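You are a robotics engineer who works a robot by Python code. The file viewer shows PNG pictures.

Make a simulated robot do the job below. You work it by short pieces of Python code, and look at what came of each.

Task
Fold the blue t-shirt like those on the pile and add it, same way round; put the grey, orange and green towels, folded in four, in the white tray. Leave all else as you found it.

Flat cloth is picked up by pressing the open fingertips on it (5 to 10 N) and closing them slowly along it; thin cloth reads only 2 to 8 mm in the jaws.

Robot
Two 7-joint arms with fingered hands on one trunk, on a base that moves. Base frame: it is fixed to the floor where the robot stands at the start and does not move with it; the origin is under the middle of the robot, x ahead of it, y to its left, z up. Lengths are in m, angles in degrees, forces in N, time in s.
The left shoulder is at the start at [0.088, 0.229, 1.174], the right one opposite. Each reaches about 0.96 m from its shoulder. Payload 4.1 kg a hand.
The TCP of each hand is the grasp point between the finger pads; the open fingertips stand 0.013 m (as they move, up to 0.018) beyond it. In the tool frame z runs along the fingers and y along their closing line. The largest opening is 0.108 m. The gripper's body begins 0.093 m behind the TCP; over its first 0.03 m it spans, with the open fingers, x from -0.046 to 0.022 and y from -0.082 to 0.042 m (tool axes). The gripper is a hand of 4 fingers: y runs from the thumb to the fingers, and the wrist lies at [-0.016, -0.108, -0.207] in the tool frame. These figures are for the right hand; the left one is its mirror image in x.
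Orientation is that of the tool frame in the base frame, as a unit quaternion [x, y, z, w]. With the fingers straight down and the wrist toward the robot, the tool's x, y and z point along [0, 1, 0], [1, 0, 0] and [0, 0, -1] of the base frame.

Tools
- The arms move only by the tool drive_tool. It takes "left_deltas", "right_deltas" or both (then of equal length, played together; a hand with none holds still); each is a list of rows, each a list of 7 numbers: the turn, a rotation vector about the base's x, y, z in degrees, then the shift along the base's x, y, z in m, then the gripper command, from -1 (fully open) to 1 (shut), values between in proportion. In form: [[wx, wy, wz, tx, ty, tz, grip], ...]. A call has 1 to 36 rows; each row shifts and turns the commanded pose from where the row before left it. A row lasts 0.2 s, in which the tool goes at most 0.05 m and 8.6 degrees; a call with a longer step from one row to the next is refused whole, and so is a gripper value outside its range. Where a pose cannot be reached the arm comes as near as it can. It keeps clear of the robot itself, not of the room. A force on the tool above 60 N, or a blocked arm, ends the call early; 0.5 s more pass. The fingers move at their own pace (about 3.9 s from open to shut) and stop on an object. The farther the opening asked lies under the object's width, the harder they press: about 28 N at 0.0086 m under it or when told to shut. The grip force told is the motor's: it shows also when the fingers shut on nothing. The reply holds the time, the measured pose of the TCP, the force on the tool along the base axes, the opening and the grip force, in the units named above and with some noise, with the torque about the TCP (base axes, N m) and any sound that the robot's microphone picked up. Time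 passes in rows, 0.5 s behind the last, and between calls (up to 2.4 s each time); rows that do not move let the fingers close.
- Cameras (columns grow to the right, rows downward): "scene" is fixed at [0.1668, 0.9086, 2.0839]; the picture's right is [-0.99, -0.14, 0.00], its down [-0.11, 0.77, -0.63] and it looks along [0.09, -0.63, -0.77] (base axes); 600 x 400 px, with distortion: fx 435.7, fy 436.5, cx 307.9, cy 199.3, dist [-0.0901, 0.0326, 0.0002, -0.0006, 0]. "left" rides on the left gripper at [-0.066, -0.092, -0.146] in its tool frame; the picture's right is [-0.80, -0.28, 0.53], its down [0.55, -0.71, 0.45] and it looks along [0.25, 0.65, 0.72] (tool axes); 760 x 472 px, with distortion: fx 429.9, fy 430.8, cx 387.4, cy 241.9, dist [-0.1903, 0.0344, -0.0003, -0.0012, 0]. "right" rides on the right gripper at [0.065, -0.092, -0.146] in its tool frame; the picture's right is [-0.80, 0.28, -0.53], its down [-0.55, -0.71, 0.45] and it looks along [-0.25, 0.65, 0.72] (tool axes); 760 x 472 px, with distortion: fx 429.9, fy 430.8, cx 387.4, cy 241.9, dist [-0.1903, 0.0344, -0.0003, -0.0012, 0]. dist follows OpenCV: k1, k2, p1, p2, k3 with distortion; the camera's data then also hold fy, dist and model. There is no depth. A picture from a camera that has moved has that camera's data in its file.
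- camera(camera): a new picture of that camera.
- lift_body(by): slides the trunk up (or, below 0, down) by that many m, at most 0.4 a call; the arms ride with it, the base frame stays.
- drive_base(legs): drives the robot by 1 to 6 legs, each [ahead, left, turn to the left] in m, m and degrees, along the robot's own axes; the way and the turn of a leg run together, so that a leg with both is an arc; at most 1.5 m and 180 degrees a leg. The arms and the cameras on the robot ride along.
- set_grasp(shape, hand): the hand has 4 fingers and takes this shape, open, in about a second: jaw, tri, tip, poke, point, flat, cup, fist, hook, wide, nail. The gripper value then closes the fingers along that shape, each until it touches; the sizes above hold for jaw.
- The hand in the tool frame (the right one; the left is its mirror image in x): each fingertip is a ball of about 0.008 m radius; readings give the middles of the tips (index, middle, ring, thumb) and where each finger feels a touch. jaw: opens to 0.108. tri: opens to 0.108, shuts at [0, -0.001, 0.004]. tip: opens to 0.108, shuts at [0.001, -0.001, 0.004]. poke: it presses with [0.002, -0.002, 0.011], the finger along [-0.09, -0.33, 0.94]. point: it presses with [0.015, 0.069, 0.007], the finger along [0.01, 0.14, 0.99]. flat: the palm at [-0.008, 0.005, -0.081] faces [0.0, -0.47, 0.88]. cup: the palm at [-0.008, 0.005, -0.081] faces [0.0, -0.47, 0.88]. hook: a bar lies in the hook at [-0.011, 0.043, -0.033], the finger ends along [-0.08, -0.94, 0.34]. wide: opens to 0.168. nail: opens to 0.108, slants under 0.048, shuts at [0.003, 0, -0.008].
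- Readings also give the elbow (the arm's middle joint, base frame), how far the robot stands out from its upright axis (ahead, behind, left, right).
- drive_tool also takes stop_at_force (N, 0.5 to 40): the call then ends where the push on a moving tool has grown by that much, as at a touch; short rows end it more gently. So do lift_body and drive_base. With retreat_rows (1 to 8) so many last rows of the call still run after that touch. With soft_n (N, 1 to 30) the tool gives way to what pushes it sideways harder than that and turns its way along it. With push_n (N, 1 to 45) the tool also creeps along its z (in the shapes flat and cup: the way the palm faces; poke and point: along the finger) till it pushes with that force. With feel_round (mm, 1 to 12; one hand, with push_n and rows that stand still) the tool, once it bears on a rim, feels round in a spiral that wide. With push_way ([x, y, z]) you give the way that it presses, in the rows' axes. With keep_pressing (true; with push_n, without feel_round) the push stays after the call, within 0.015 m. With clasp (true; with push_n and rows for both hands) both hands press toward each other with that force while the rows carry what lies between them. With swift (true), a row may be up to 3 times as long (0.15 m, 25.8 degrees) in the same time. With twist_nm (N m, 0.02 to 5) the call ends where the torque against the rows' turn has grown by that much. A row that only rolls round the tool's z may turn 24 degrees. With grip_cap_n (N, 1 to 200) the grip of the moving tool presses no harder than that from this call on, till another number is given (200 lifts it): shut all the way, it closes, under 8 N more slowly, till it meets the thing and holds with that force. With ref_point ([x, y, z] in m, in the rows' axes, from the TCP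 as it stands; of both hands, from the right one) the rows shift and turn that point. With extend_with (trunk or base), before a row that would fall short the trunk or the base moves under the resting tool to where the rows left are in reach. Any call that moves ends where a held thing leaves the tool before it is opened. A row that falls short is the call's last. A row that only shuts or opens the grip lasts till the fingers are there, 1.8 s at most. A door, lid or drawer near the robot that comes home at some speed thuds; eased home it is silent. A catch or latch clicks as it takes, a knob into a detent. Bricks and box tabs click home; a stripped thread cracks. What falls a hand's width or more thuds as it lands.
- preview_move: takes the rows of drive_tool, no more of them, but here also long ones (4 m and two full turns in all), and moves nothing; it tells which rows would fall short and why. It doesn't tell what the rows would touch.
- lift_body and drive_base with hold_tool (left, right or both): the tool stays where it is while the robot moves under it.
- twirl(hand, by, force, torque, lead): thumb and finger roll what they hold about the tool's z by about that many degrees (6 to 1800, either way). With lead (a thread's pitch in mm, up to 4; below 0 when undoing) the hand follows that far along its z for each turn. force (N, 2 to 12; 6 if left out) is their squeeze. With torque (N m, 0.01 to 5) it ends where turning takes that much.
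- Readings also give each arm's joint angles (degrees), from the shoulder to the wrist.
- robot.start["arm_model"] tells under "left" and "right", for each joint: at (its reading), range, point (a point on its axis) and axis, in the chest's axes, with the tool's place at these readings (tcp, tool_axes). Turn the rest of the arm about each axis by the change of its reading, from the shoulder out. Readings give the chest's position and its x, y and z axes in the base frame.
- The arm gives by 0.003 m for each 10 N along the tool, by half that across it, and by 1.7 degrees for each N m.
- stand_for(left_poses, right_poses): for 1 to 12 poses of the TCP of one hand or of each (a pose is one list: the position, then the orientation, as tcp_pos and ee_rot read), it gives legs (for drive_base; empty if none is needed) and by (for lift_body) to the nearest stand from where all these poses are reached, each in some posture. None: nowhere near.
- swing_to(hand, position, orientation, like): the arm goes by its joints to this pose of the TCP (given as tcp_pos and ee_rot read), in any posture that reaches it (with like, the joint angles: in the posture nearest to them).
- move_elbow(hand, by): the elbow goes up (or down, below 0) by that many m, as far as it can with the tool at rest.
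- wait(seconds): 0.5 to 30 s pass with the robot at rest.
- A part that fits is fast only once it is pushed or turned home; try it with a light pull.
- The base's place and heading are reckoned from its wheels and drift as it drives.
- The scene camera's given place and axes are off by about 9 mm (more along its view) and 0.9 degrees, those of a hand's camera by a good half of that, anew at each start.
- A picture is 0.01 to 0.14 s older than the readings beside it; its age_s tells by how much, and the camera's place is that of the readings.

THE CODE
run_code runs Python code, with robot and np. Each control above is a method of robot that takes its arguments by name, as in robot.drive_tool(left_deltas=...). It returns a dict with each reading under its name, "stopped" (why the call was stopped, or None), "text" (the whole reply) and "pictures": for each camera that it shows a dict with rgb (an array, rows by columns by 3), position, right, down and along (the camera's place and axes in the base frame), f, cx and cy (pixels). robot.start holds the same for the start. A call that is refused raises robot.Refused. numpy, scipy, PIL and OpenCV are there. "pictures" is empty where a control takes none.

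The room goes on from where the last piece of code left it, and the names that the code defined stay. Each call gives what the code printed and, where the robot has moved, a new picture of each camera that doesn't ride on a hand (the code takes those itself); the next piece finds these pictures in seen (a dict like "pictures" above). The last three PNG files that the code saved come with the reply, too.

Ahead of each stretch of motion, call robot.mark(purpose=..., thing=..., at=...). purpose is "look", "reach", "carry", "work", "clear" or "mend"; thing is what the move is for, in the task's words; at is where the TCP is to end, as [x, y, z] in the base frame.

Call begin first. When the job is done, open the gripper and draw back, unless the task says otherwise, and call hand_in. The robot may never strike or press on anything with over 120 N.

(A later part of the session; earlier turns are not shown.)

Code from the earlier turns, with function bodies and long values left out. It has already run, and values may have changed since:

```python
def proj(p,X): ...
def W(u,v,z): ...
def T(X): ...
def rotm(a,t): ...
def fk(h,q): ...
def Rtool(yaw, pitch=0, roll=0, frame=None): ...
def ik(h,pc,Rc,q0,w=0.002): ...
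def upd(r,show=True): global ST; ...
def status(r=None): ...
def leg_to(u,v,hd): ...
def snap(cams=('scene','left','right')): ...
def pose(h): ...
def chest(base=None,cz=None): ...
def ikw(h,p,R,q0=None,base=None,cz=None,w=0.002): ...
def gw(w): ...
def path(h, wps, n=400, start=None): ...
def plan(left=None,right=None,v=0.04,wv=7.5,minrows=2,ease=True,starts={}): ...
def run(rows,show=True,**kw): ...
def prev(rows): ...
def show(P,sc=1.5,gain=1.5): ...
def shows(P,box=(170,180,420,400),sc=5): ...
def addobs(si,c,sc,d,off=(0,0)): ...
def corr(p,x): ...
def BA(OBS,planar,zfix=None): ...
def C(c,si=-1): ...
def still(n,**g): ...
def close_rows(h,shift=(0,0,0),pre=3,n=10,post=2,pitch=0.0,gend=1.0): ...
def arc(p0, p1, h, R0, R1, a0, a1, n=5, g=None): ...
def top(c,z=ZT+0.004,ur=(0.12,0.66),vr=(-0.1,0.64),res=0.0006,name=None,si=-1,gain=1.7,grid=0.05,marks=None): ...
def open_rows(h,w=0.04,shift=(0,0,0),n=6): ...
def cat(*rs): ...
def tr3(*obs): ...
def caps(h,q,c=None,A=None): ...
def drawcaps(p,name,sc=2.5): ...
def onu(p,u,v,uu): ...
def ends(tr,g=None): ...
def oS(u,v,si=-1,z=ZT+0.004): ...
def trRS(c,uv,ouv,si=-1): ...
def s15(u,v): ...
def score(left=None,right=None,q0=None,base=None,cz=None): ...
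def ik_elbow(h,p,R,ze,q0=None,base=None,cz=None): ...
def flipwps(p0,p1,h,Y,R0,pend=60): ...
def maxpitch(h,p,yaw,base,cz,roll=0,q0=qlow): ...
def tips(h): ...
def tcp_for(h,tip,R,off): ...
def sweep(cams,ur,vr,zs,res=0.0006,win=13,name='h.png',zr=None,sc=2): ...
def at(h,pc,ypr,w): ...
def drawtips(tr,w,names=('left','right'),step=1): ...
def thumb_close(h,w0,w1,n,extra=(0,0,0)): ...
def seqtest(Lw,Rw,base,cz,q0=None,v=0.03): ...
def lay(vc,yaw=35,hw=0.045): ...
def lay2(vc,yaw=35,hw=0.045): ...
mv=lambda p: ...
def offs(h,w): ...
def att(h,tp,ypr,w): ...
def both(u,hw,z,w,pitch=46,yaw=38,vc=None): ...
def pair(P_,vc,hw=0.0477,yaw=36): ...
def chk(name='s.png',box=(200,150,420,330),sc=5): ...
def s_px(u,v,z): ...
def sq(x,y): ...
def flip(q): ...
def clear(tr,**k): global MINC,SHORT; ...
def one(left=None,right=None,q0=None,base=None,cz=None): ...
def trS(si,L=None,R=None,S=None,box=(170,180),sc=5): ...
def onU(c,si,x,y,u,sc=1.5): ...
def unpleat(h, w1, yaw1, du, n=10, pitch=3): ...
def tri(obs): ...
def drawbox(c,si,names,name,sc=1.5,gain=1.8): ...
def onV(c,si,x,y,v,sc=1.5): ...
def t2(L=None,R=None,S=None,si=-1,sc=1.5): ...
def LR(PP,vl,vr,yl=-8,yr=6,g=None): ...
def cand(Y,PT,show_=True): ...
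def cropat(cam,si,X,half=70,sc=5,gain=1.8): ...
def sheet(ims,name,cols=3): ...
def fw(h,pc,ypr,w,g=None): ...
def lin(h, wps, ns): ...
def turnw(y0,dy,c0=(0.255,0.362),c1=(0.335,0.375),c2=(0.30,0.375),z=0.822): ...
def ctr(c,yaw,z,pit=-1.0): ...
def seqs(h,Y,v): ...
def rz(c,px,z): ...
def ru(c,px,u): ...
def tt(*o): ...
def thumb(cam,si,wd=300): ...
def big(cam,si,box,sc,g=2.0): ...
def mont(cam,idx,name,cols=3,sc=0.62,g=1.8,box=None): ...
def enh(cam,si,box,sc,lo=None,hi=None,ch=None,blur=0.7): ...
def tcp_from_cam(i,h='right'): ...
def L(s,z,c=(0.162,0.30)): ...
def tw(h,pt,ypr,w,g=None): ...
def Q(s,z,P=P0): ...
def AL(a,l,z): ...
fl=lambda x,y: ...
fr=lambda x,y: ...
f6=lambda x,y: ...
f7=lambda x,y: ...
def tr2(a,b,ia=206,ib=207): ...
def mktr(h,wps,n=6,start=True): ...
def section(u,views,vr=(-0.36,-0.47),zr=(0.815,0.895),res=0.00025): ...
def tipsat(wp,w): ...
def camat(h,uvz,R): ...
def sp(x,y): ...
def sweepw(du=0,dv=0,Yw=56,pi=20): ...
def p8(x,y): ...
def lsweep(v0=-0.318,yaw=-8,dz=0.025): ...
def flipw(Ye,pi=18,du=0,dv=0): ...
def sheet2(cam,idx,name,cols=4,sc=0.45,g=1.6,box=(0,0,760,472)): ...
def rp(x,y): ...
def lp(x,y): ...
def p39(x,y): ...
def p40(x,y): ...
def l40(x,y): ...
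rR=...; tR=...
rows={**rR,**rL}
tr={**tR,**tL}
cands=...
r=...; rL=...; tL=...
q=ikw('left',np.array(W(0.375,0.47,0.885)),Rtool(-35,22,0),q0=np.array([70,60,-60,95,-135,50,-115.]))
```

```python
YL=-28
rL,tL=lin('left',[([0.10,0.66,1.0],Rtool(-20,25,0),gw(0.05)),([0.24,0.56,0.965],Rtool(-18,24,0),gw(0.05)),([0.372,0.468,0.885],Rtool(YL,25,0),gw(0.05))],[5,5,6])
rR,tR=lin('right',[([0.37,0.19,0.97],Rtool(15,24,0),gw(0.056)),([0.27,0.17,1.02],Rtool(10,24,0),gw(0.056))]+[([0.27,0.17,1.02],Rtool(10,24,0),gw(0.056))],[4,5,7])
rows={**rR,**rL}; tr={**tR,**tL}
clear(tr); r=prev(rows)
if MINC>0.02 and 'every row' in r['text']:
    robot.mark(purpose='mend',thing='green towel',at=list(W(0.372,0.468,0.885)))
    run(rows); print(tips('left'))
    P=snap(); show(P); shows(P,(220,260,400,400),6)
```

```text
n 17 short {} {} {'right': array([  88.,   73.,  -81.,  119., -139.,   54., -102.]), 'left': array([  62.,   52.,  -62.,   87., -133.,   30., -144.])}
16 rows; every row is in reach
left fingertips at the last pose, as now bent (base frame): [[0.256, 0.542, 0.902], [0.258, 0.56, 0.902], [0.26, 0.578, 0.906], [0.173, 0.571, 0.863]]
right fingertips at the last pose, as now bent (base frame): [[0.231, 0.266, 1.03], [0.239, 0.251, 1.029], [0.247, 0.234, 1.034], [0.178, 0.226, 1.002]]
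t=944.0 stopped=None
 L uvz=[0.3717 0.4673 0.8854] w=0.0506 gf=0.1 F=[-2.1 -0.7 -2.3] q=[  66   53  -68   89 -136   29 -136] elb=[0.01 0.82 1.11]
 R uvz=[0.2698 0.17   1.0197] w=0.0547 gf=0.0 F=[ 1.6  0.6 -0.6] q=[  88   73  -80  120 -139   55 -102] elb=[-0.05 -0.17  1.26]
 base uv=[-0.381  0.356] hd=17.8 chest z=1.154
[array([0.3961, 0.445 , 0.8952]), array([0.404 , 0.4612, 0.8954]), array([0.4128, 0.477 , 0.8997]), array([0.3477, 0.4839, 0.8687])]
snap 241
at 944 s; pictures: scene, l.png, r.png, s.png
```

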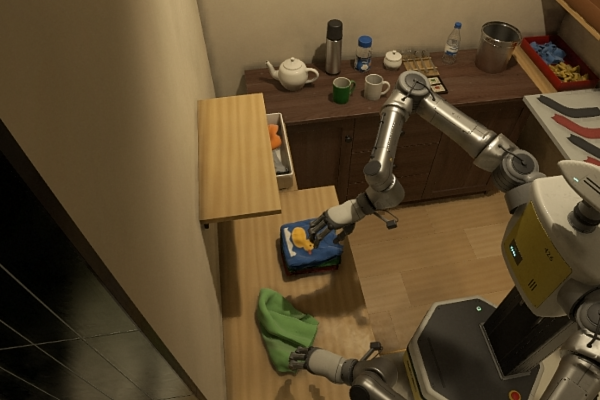

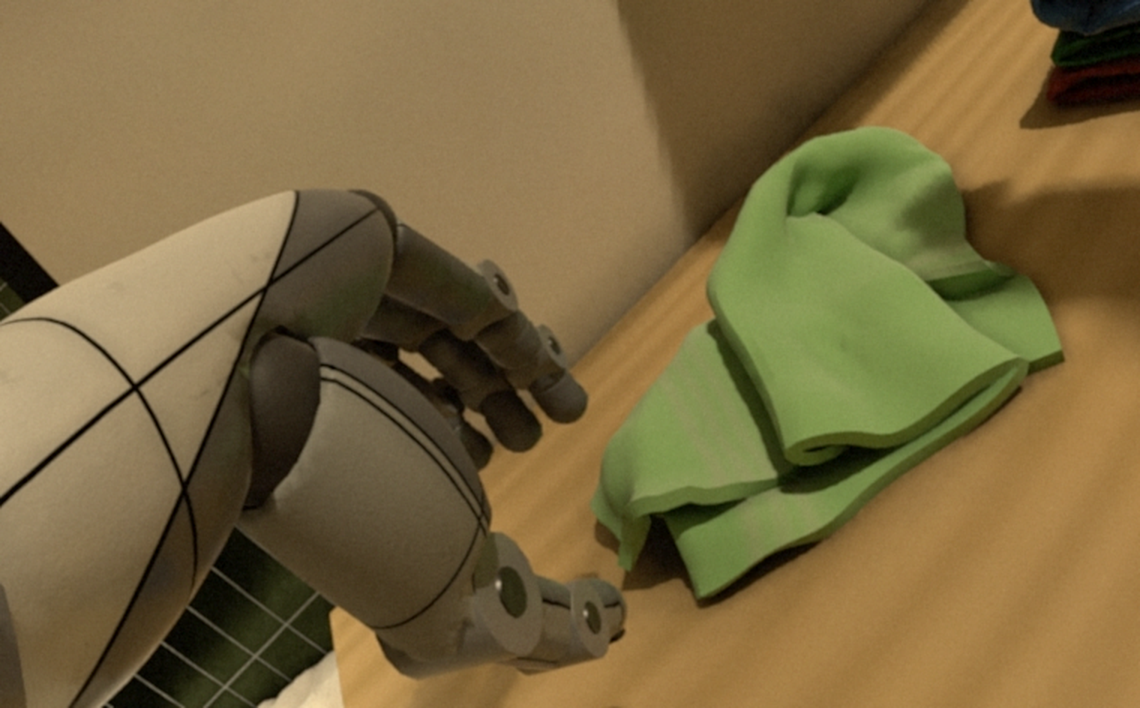

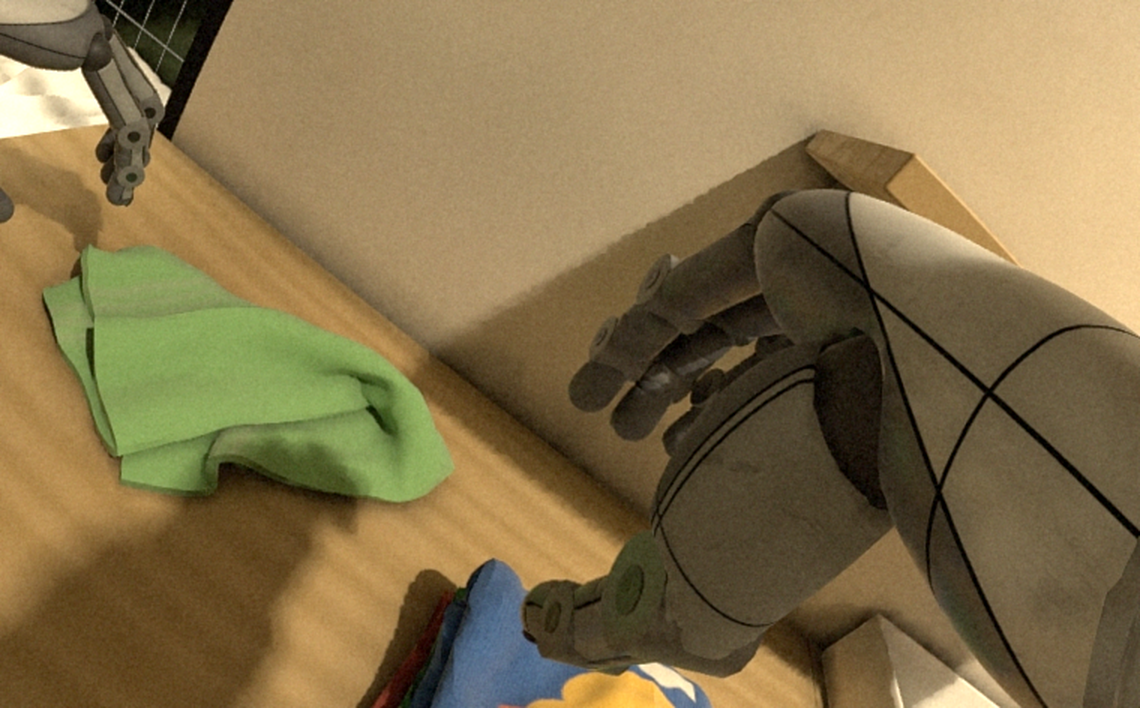

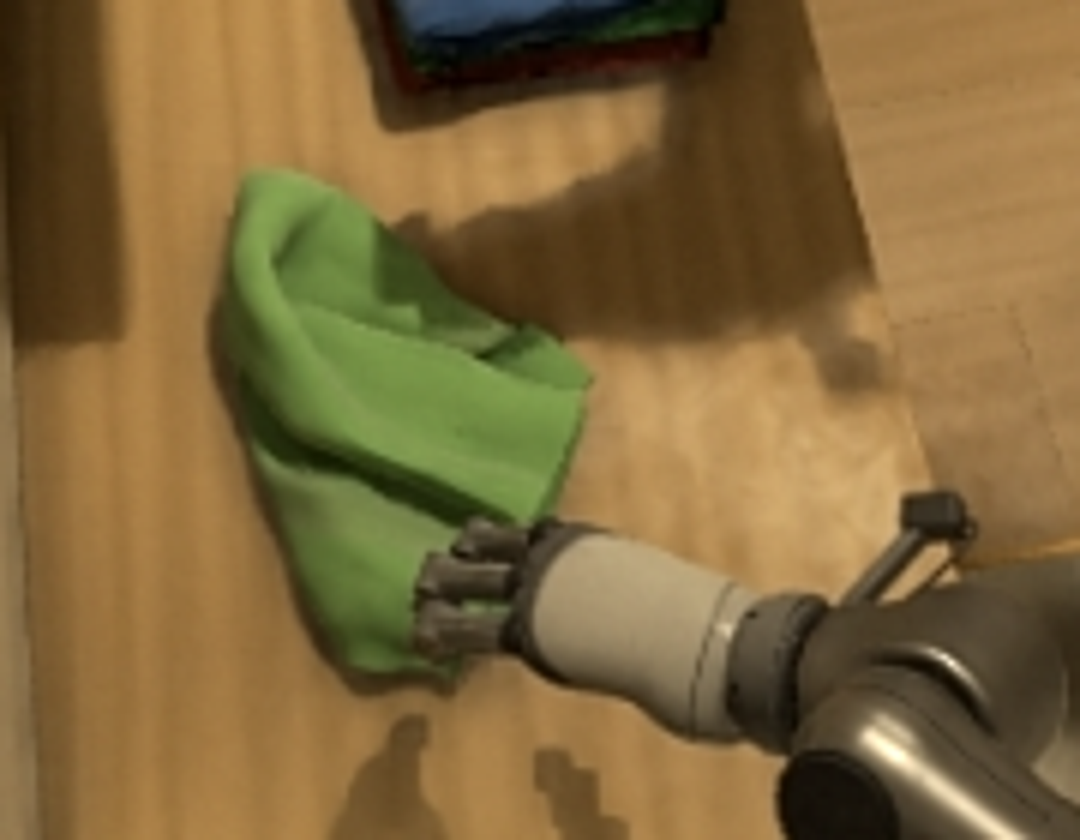

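```python
big('left',241,(380,280,520,420),7.5,2.2).save('a.png')
big('left',240,(400,230,470,285),14,2.4).save('b.png')
L=lambda x,y:(x/1.5,y/1.5)
print('E',tri([('left',241,*L(628,570)),('right',241,*L(88,245))]),tri([('left',241,*L(628,570)),('left',240,*l40(198,788))]))
print('arch',tri([('left',241,*L(640,508)),('left',240,*l40(212,705))]))
print('D',tri([('left',241,*L(700,598)),('right',241,*L(44,290))]))
for px in [(640,508),(665,505),(700,495),(750,487),(612,450),(597,505),(668,520)]:
    print(px,[np.round(rz(C('left',241),L(*px),z),3).tolist() for z in (0.82,0.83,0.84,0.85)])
print([np.round(rz(C('right',241),L(*px),0.835),3).tolist() for px in [(82,255),(82,280),(88,310)]])
```

```text
E (array([0.41 , 0.471, 0.827]), [0.0048, 0.0048]) (array([0.405, 0.47 , 0.825]), [0.0001, 0.0001])
arch (array([0.394, 0.452, 0.847]), [0.0007, 0.0007])
D (array([0.374, 0.46 , 0.817]), [0.0013, 0.0013])
(640, 508) [[0.433, 0.448, 0.82], [0.419, 0.449, 0.83], [0.405, 0.451, 0.84], [0.391, 0.453, 0.85]]
(665, 505) [[0.422, 0.441, 0.82], [0.409, 0.443, 0.83], [0.395, 0.445, 0.84], [0.382, 0.447, 0.85]]
(700, 495) [[0.409, 0.43, 0.82], [0.397, 0.433, 0.83], [0.385, 0.436, 0.84], [0.372, 0.438, 0.85]]
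(750, 487) [[0.391, 0.418, 0.82], [0.379, 0.421, 0.83], [0.368, 0.425, 0.84], [0.357, 0.428, 0.85]]
(612, 450) [[0.483, 0.432, 0.82], [0.466, 0.435, 0.83], [0.449, 0.438, 0.84], [0.431, 0.44, 0.85]]
(597, 505) [[0.459, 0.458, 0.82], [0.443, 0.459, 0.83], [0.427, 0.46, 0.84], [0.412, 0.461, 0.85]]
(668, 520) [[0.414, 0.445, 0.82], [0.401, 0.447, 0.83], [0.388, 0.449, 0.84], [0.376, 0.451, 0.85]]
[[0.398, 0.461, 0.835], [0.383, 0.442, 0.835], [0.369, 0.419, 0.835]]
at 944 s; pictures: a.png, b.png
```

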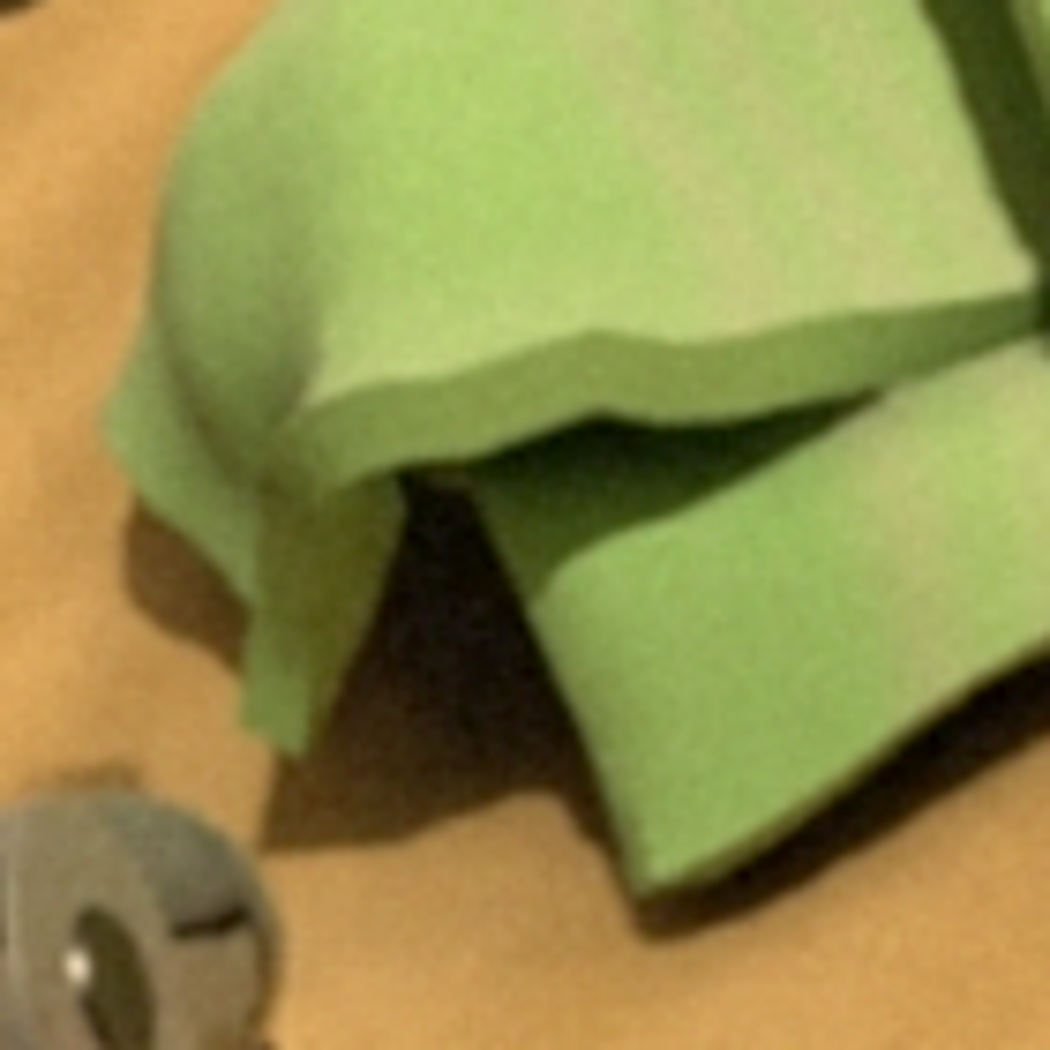

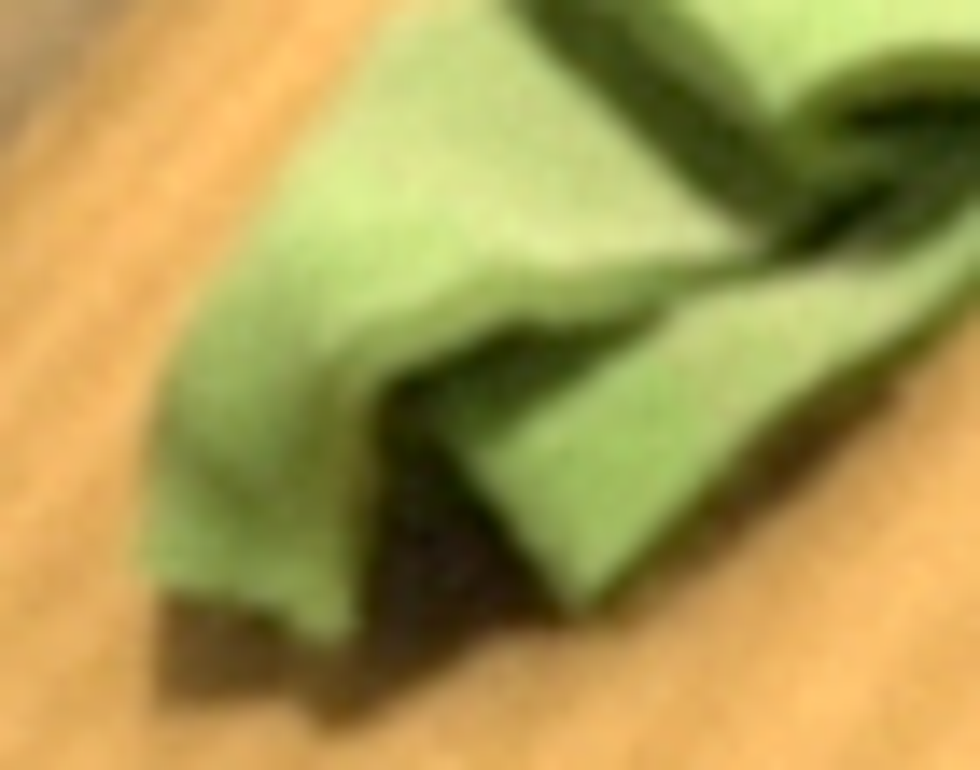

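```python
FC=np.array([0.422,0.439])
wps=[fw('left',[FC[0]-0.003,FC[1]+0.002,0.875],(YL,26,0),0.047),fw('left',[FC[0],FC[1],0.860],(YL,26,0),0.047),
     fw('left',[FC[0],FC[1],0.858],(YL,35,0),0.028),fw('left',[FC[0],FC[1],0.855],(YL,41,0),0.014),fw('left',[FC[0],FC[1],0.854],(YL,41,0),0.004,1.0)]
wps.append(wps[-1])
rows,tr=lin('left',wps,[2,2,5,3,2,3])
clear(tr); r=prev(rows)
if MINC>0.005 and 'every row' in r['text']:
    robot.mark(purpose='mend',thing='green towel',at=list(W(*wps[-1][0])))
    run(rows,grip_cap_n=200); print(tips('left'))
    P=snap(); big('left',-1,(280,200,600,472),3.6,2.2).save('a.png'); big('right',-1,(0,80,200,280),5,1.6).save('b.png')
```

```text
n 18 short {} {} {'left': array([  50.,   42.,  -50.,   81., -162.,   17., -133.])}
17 rows; every row is in reach
left fingertips at the last pose, as now bent (base frame): [[0.285, 0.535, 0.87], [0.288, 0.553, 0.87], [0.29, 0.571, 0.873], [0.237, 0.555, 0.827]]
t=947.9 stopped=None
 L uvz=[0.413  0.443  0.8502] w=0.0000 gf=25.3 F=[-3.  -1.6 -2.5] q=[  48   41  -46   81 -157   17 -141] elb=[-0.02  0.79  0.98]
 R uvz=[0.2698 0.1697 1.0194] w=0.0547 gf=0.1 F=[ 1.6  0.6 -0.2] q=[  88   73  -80  120 -139   55 -102] elb=[-0.05 -0.17  1.26]
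 base uv=[-0.381  0.356] hd=17.8 chest z=1.155
[array([0.4146, 0.4314, 0.8496]), array([0.4233, 0.4486, 0.8496]), array([0.4266, 0.466 , 0.8499]), array([0.4067, 0.4464, 0.8389])]
snap 242
at 948 s; pictures: scene, a.png, b.png
```

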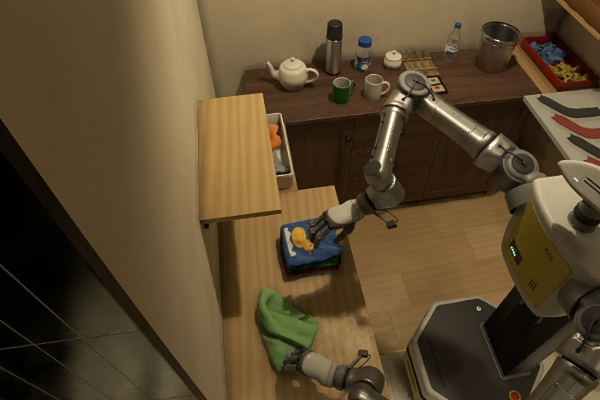

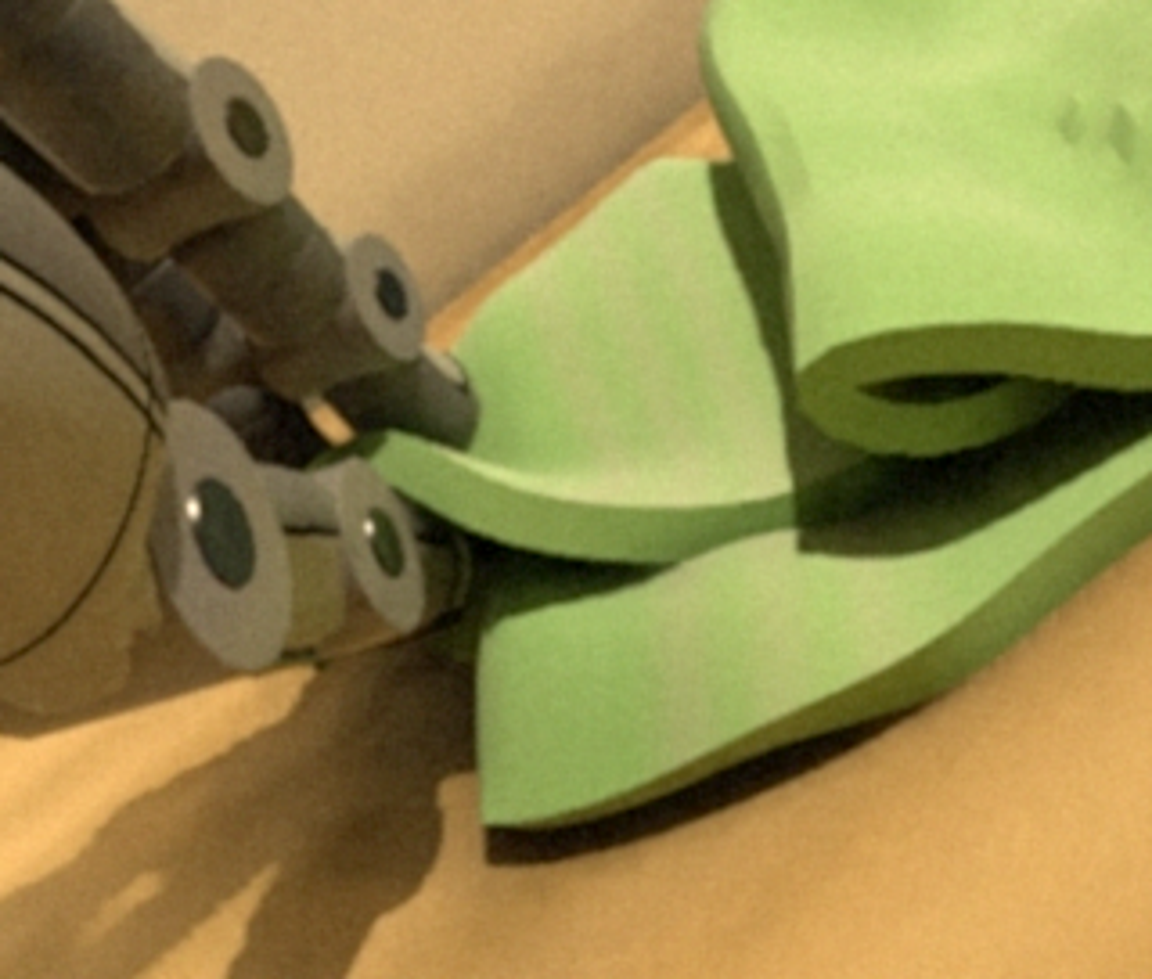

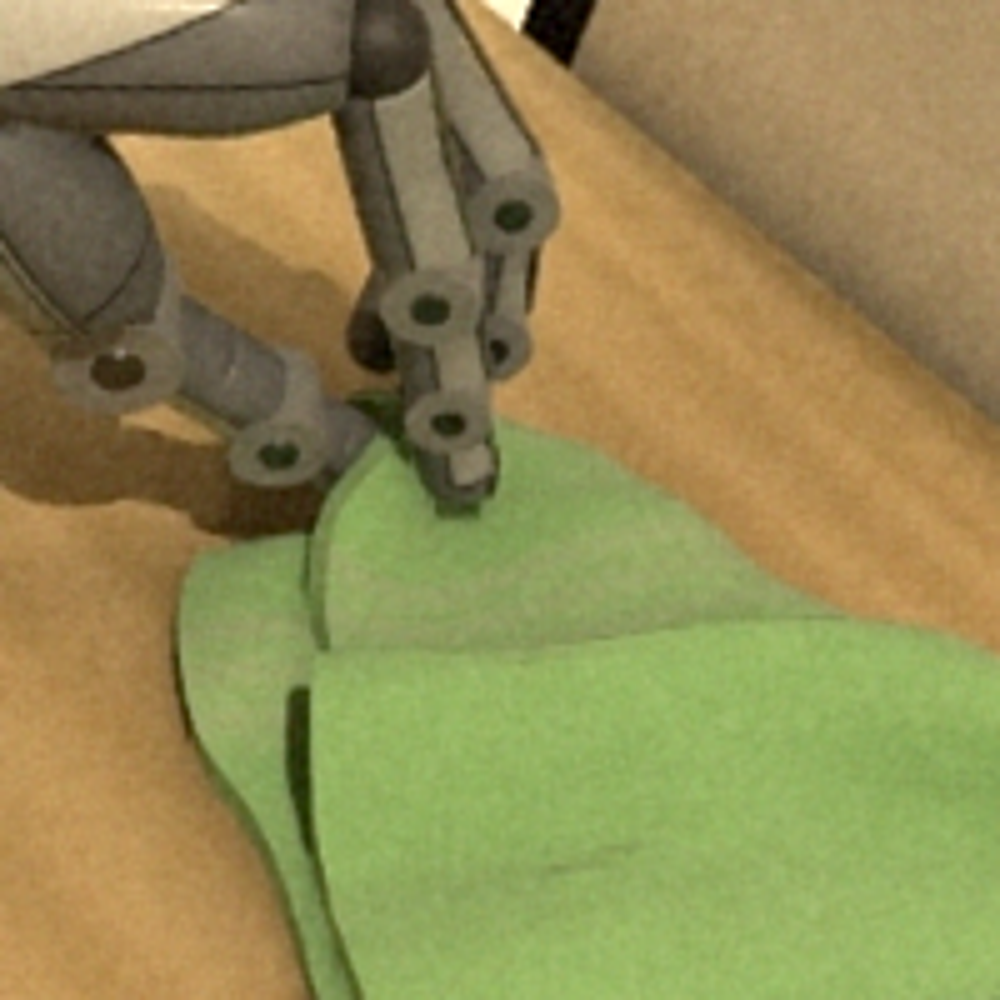

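```python
wps=[([0.408,0.45,0.90],Rtool(YL,41,0),1.0),([0.38,0.46,1.0],Rtool(-22,41,0),1.0),([0.33,0.49,1.16],Rtool(-15,42,0),1.0),([0.30,0.51,1.31],Rtool(-10,45,0),1.0)]
rows,tr=lin('left',wps,[3,4,6,6])
clear(tr); r=prev(rows)
if MINC>0.005 and 'every row' in r['text']:
    robot.mark(purpose='mend',thing='green towel',at=list(W(*wps[-1][0])))
    run(rows)
    P=snap(); show(P); shows(P,(200,220,420,400),5)
```

```text
n 20 short {} {} {'left': array([  77.,   60.,  -26.,  109., -136.,   75., -134.])}
19 rows; every row is in reach
left fingertips at the last pose, as now bent (base frame): [[0.14, 0.567, 1.311], [0.137, 0.588, 1.312], [0.129, 0.604, 1.311], [0.127, 0.576, 1.301]]
t=952.4 stopped=None
 L uvz=[0.2996 0.5098 1.3108] w=0.0000 gf=28.5 F=[-2.9 -0.9 -3. ] q=[  77   60  -25  110 -136   76 -134] elb=[-0.    0.84  1.21]
 R uvz=[0.2696 0.1697 1.0195] w=0.0547 gf=0.0 F=[ 1.6  0.4 -0.2] q=[  88   73  -80  120 -139   55 -102] elb=[-0.05 -0.17  1.26]
 base uv=[-0.381  0.356] hd=17.8 chest z=1.155
snap 243
at 953 s; pictures: scene, l.png, r.png, s.png
```

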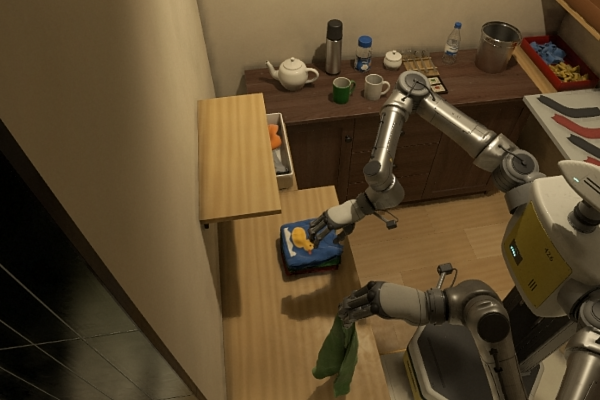

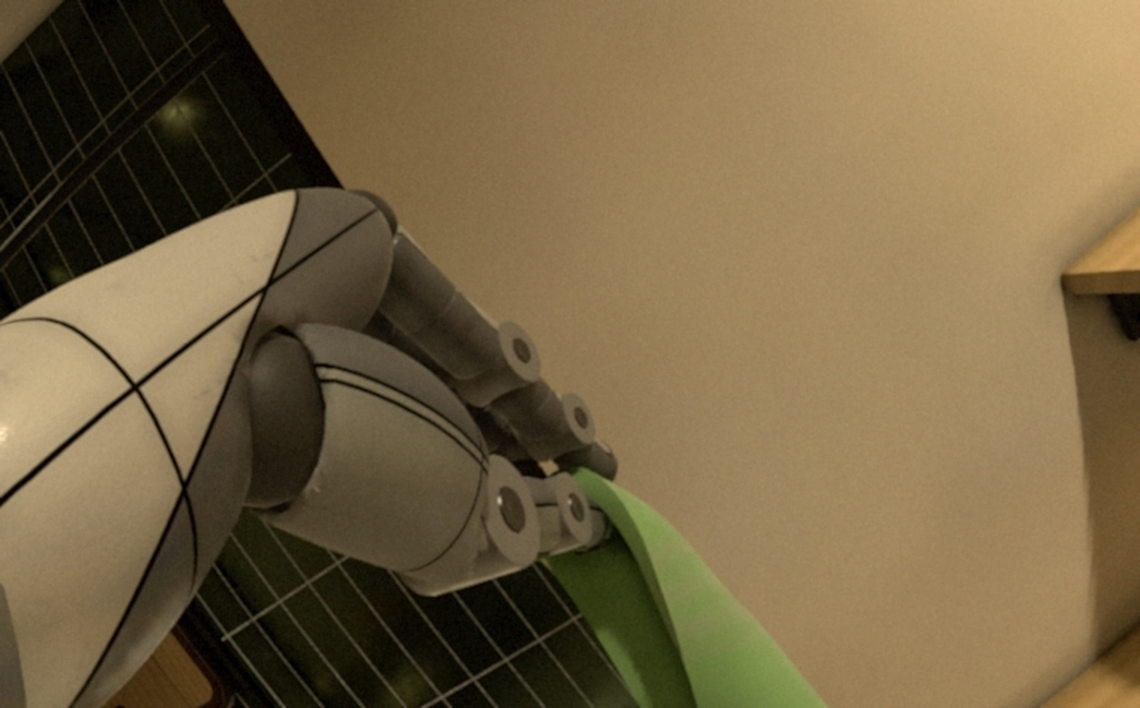

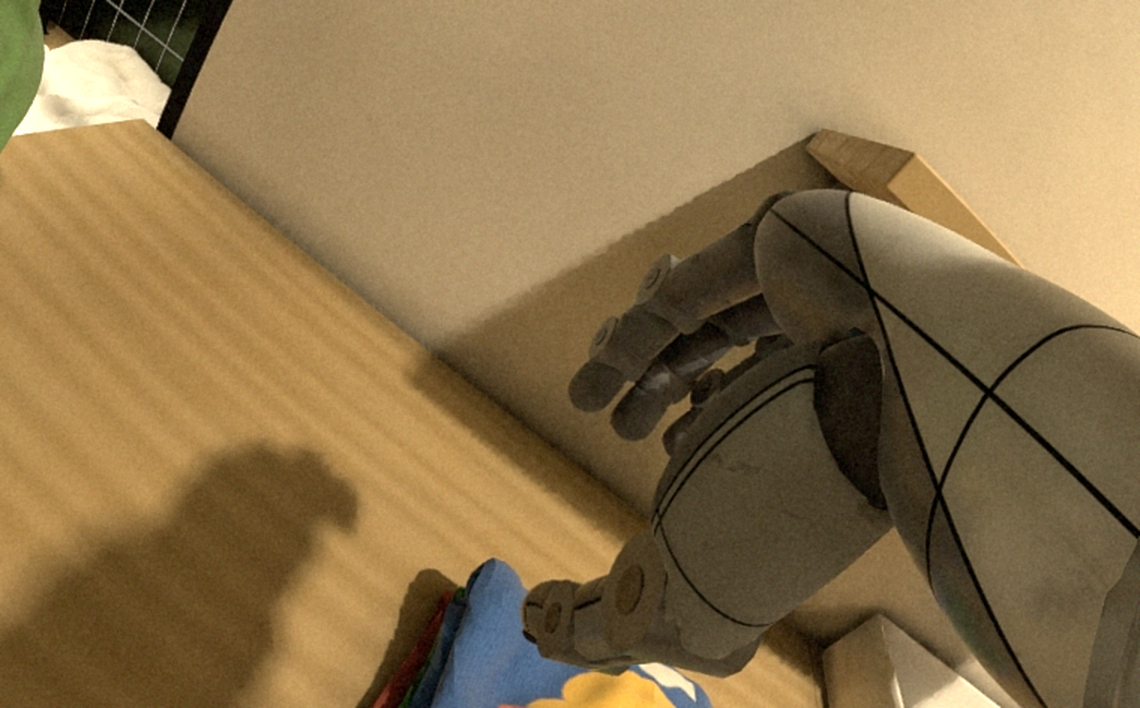

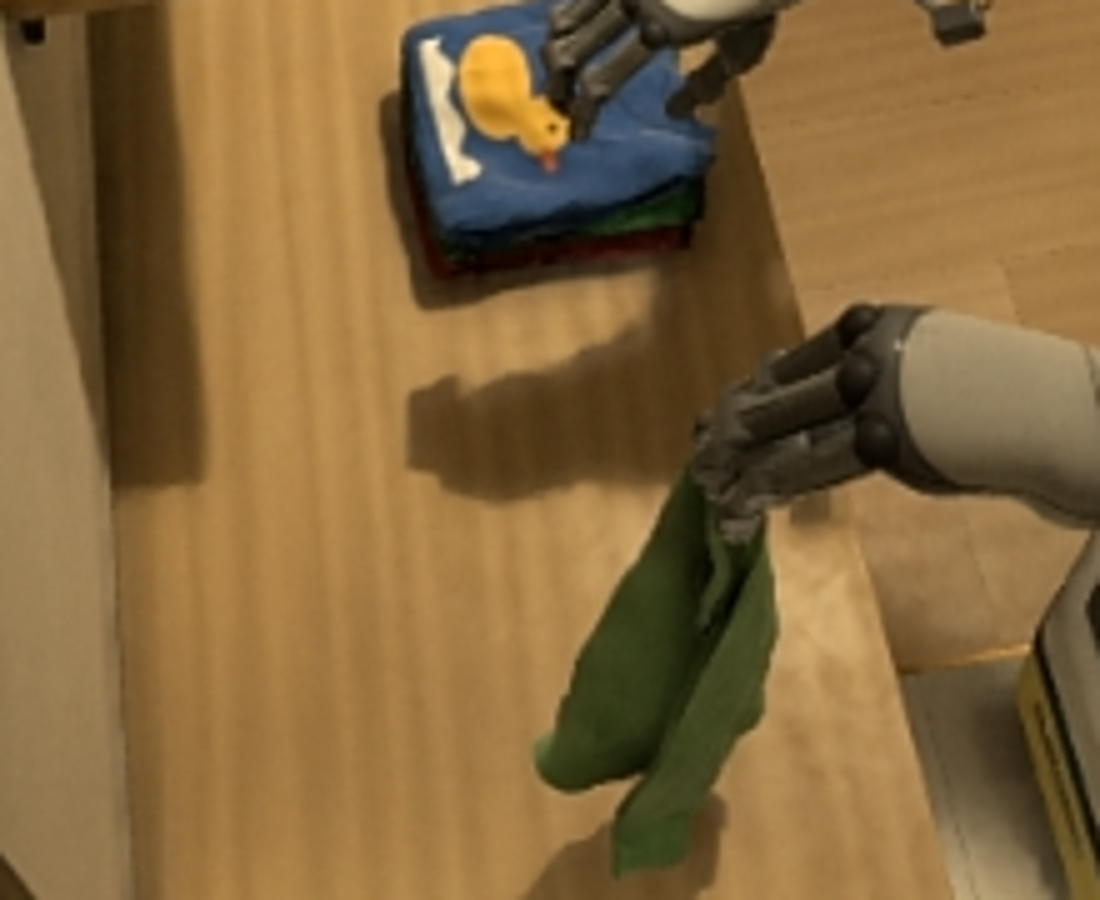

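```python
def Rz(yaw,pitch,roll): return Rtool(yaw,pitch,roll)
for ypr in [(10,20,40),(20,20,55),(0,15,65),(30,25,45)]:
    R=Rtool(*ypr); o=np.array(W(0,0,0))
    wps=[([0.23,0.30,1.0],R,gw(0.06)),([0.27,0.46,0.96],R,gw(0.06)),([0.26,0.18,1.25],Rtool(10,35,10),1.0)]
    rows,tr=lin('right',wps,[9,5,12])
    r=robot.preview_move(**rows); print(ypr,'z',np.round(T(o+R[:,2]),2),'y',np.round(T(o+R[:,1]),2),r['text'].split('\n')[0][:200]); clear(tr)
    c=dict(C('right',243)); p0,R0=pose('right')[:2]; D=R@R0.T
    c['position']=np.array(W(0.23,0.30,1.0))+D@(np.array(c['position'])-p0)
    for k in ('right','down','along'): c[k]=D@np.array(c[k])
    print(np.round(proj(c,np.array([W(0.3,0.51,z) for z in (0.85,0.95,1.05,1.2)]))).tolist())
```

```text
(10, 20, 40) z [ 0.15  0.68 -0.72] y [0.93 0.16 0.34] every row is in reach
n 27 short {} {} {'right': array([  99.,   83.,  -68.,  113., -114.,   47., -118.])}
[[231.0, 344.0], [210.0, 251.0], [188.0, 132.0], [164.0, -81.0]]
(20, 20, 55) z [-0.1   0.84 -0.54] y [0.88 0.32 0.34] right hand would fall short: row 23, 24, 25, 26 (row 23: joint 3, 7 at its end (1 is at the shoulder); short by 0.021 m and 3.0 degrees; another posture of the arm reaches the last pose; with extend_w
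n 27 short {} {} {'right': array([  99.,   83.,  -67.,  113., -115.,   48., -118.])}
[[326.0, 361.0], [295.0, 274.0], [259.0, 170.0], [205.0, -9.0]]
(0, 15, 65) z [ 0.11  0.91 -0.41] y [ 0.97 -0.    0.26] every row is in reach
n 27 short {} {} {'right': array([  94.,   82.,  -61.,  113., -115.,   50., -119.])}
[[307.0, 408.0], [253.0, 329.0], [191.0, 232.0], [96.0, 64.0]]
(30, 25, 45) z [-0.09  0.76 -0.64] y [0.78 0.45 0.42] right hand would fall short: row 23, 24, 25, 26 (row 23: joint 3, 7 at its end (1 is at the shoulder); short by 0.019 m and 3.0 degrees; another posture of the arm reaches the last pose; with extend_w
n 27 short {} {} {'right': array([ 106.,   83.,  -77.,  113., -114.,   44., -115.])}
[[319.0, 347.0], [307.0, 256.0], [294.0, 147.0], [277.0, -37.0]]
at 958 s; pictures: scene
```

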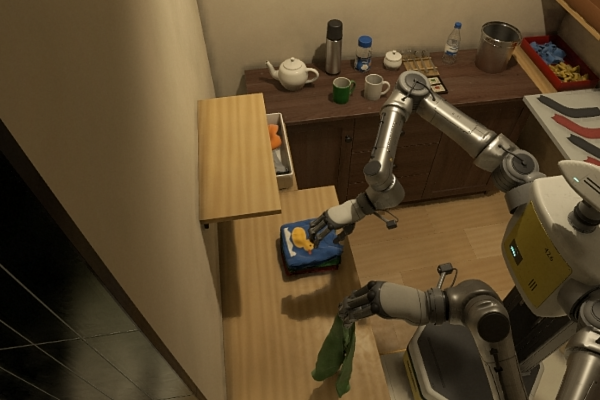

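```python
rows,tr=lin('right',[([0.23,0.30,1.01],Rtool(10,20,45),gw(0.06))],[8])
clear(tr); r=prev(rows)
if MINC>0.02 and 'every row' in r['text']:
    robot.mark(purpose='mend',thing='green towel',at=list(W(0.23,0.30,1.01)))
    run(rows)
    P=snap(); show(P); big('right',-1,(60,0,460,472),2.6,2.0).save('a.png'); big('scene',-1,(290,290,390,400),9,2.2).save('c.png')
```

```text
n 9 short {} {} {'right': array([  72.,   68.,  -71.,  113., -135.,   18.,  -87.])}
8 rows; every row is in reach
right fingertips at the last pose, as now bent (base frame): [[0.153, 0.378, 1.025], [0.162, 0.37, 1.013], [0.173, 0.357, 1.004], [0.1, 0.341, 0.994]]
t=962.8 stopped=None
 L uvz=[0.2996 0.5097 1.3109] w=0.0000 gf=27.6 F=[-2.7 -1.4 -3.8] q=[  77   60  -25  110 -136   76 -134] elb=[-0.    0.84  1.21]
 R uvz=[0.2301 0.2998 1.0098] w=0.0590 gf=0.0 F=[-0.9 -0.7  2.1] q=[  71   69  -70  114 -135   19  -87] elb=[-0.04 -0.17  1.18]
 base uv=[-0.381  0.356] hd=17.8 chest z=1.155
snap 244
at 963 s; pictures: scene, r.png, a.png, c.png
```

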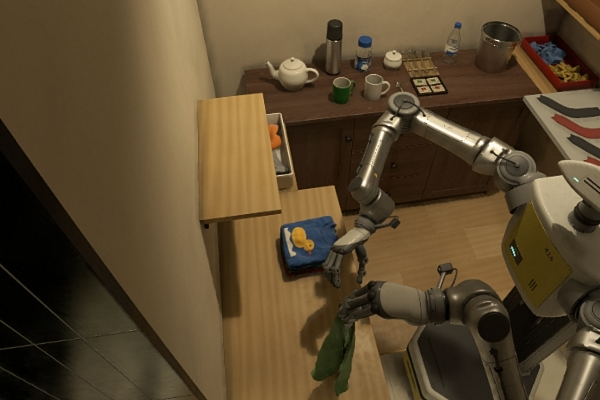

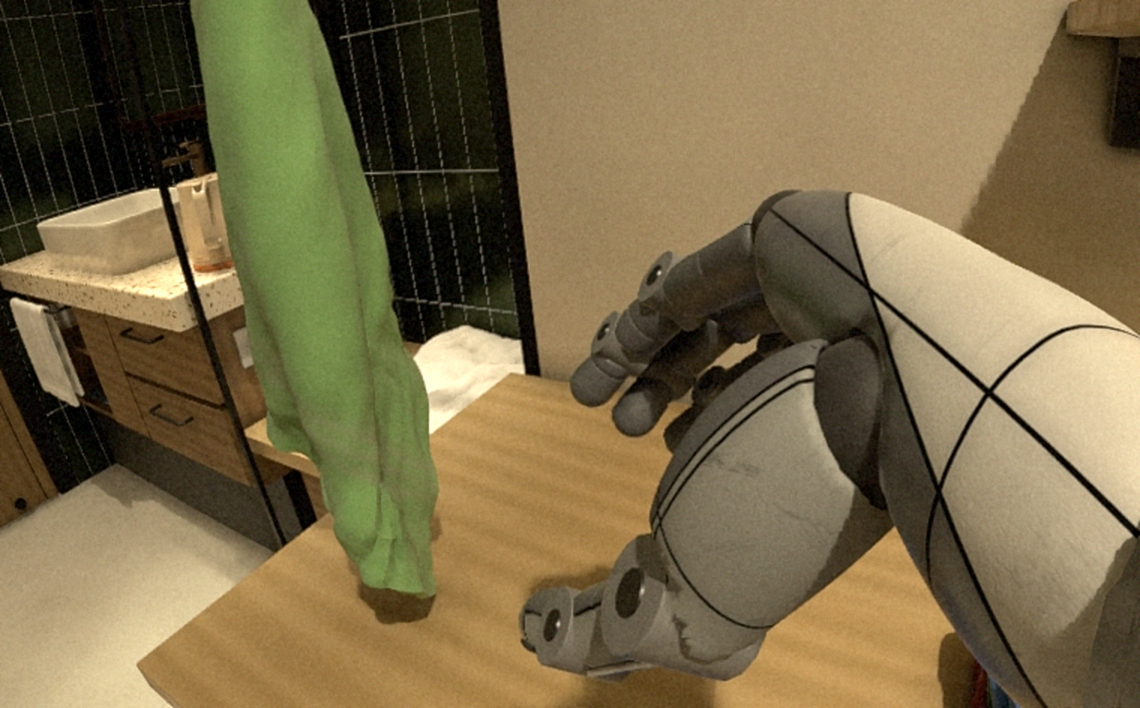

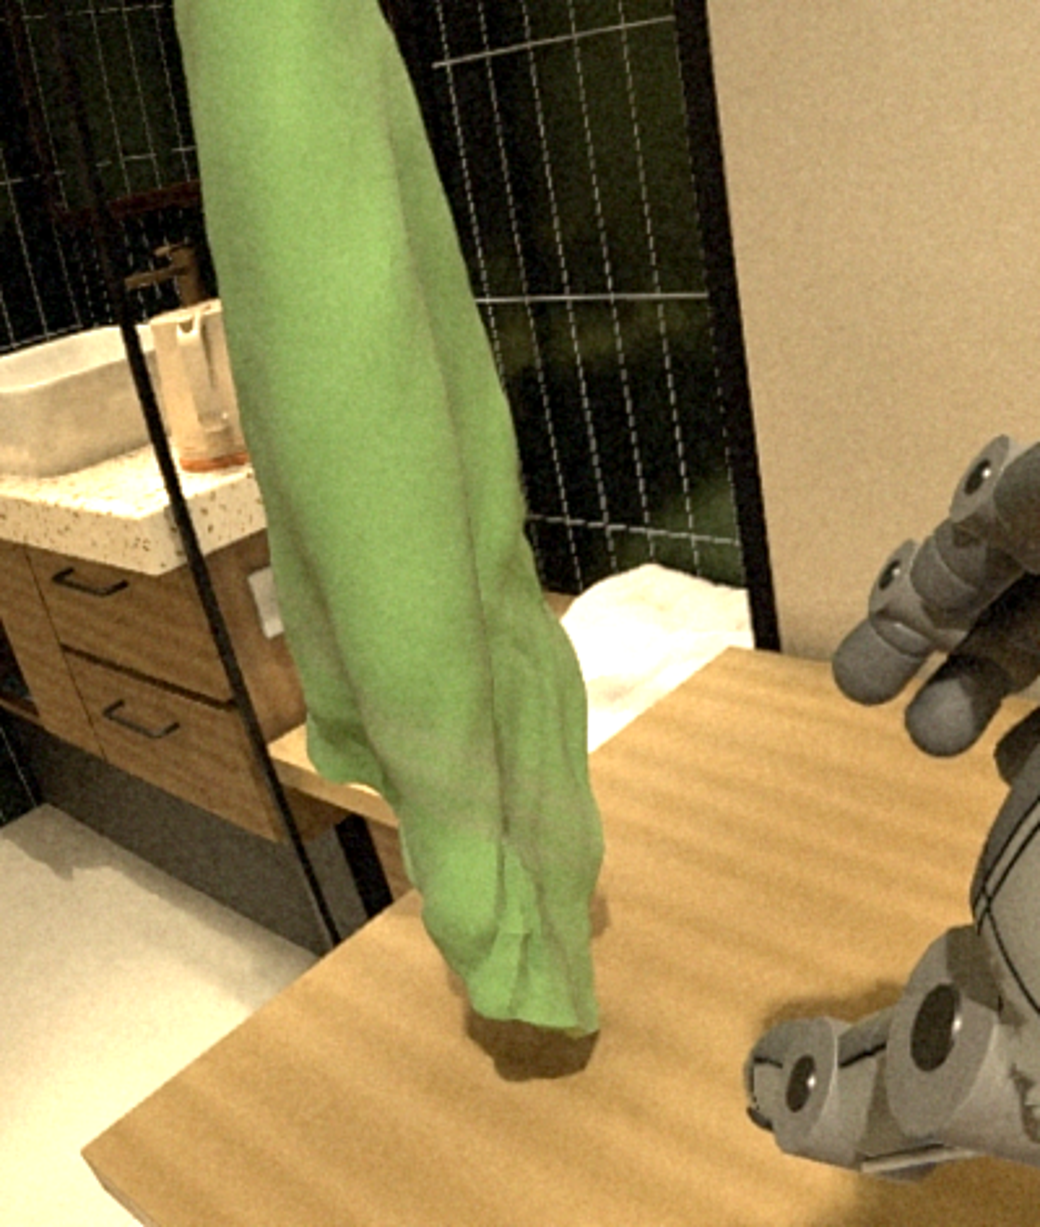

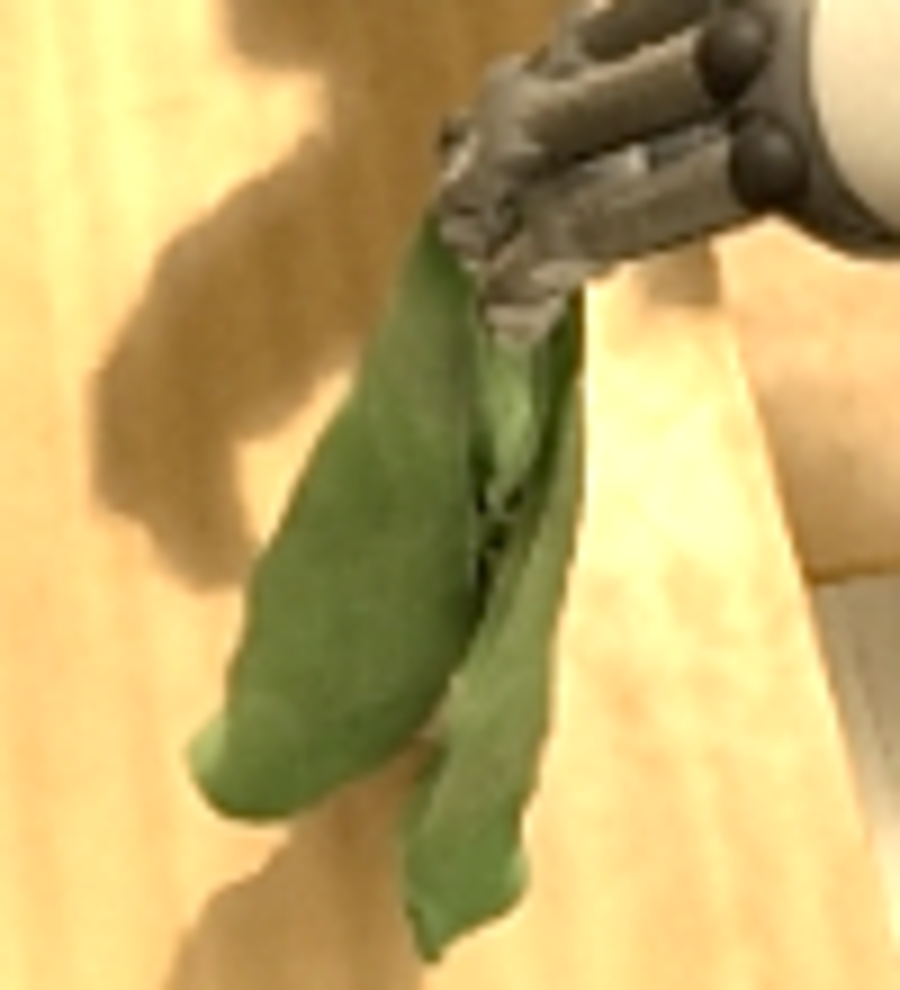

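```python
def rp(x,y): return (60+x/2.6,y/2.6)
def sp(x,y): return (290+x/9,290+y/9)
R_={'lobeL':(325,775),'botL':(480,1012),'botR':(598,1030),'bulge':(425,905),'rightlobe':(603,850)}
S_={'near tip':(430,958),'near r':(522,880),'far lobe':(240,815),'far tip':(192,755),'slit':(500,515),'near mid':(550,720)}
for a,pa in R_.items():
    for b,pb in S_.items():
        X,e=tri([('right',244,*rp(*pa)),('scene',244,*sp(*pb))])
        if e[0]<0.016: print(a,b,X,e[0])
big('left',244,(300,260,600,472),3.8,2.2).save('a.png')
print(tri([('scene',244,*sp(470,270)),('right',244,150,-100)]))
print(proj(C('scene',244),np.array([W(0.30,0.51,z) for z in (1.31,1.03,0.95,0.83)]))*9-290*9)
```

```text
lobeL near tip [0.304 0.566 0.917] 0.0156
lobeL near r [0.283 0.548 0.93 ] 0.006
lobeL near mid [0.266 0.511 0.95 ] 0.0081
botL near tip [0.303 0.535 0.806] 0.004
botL near r [0.281 0.517 0.828] 0.0057
botL slit [0.255 0.437 0.898] 0.0149
botL near mid [0.263 0.481 0.861] 0.0021
botR slit [0.265 0.423 0.88 ] 0.0
bulge near tip [0.306 0.547 0.856] 0.0065
bulge near r [0.284 0.53  0.874] 0.003
bulge near mid [0.267 0.494 0.901] 0.0002
rightlobe far lobe [0.357 0.498 0.864] 0.0045
rightlobe far tip [0.36  0.486 0.87 ] 0.015
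rightlobe slit [0.28  0.433 0.93 ] 0.01
(array([0.302, 0.494, 1.242]), [0.0105, 0.0105])
[[559.1751 231.4418]
 [478.7604 655.347 ]
 [461.6894 744.5692]
 [439.4677 860.3438]]
at 963 s; pictures: a.png
```

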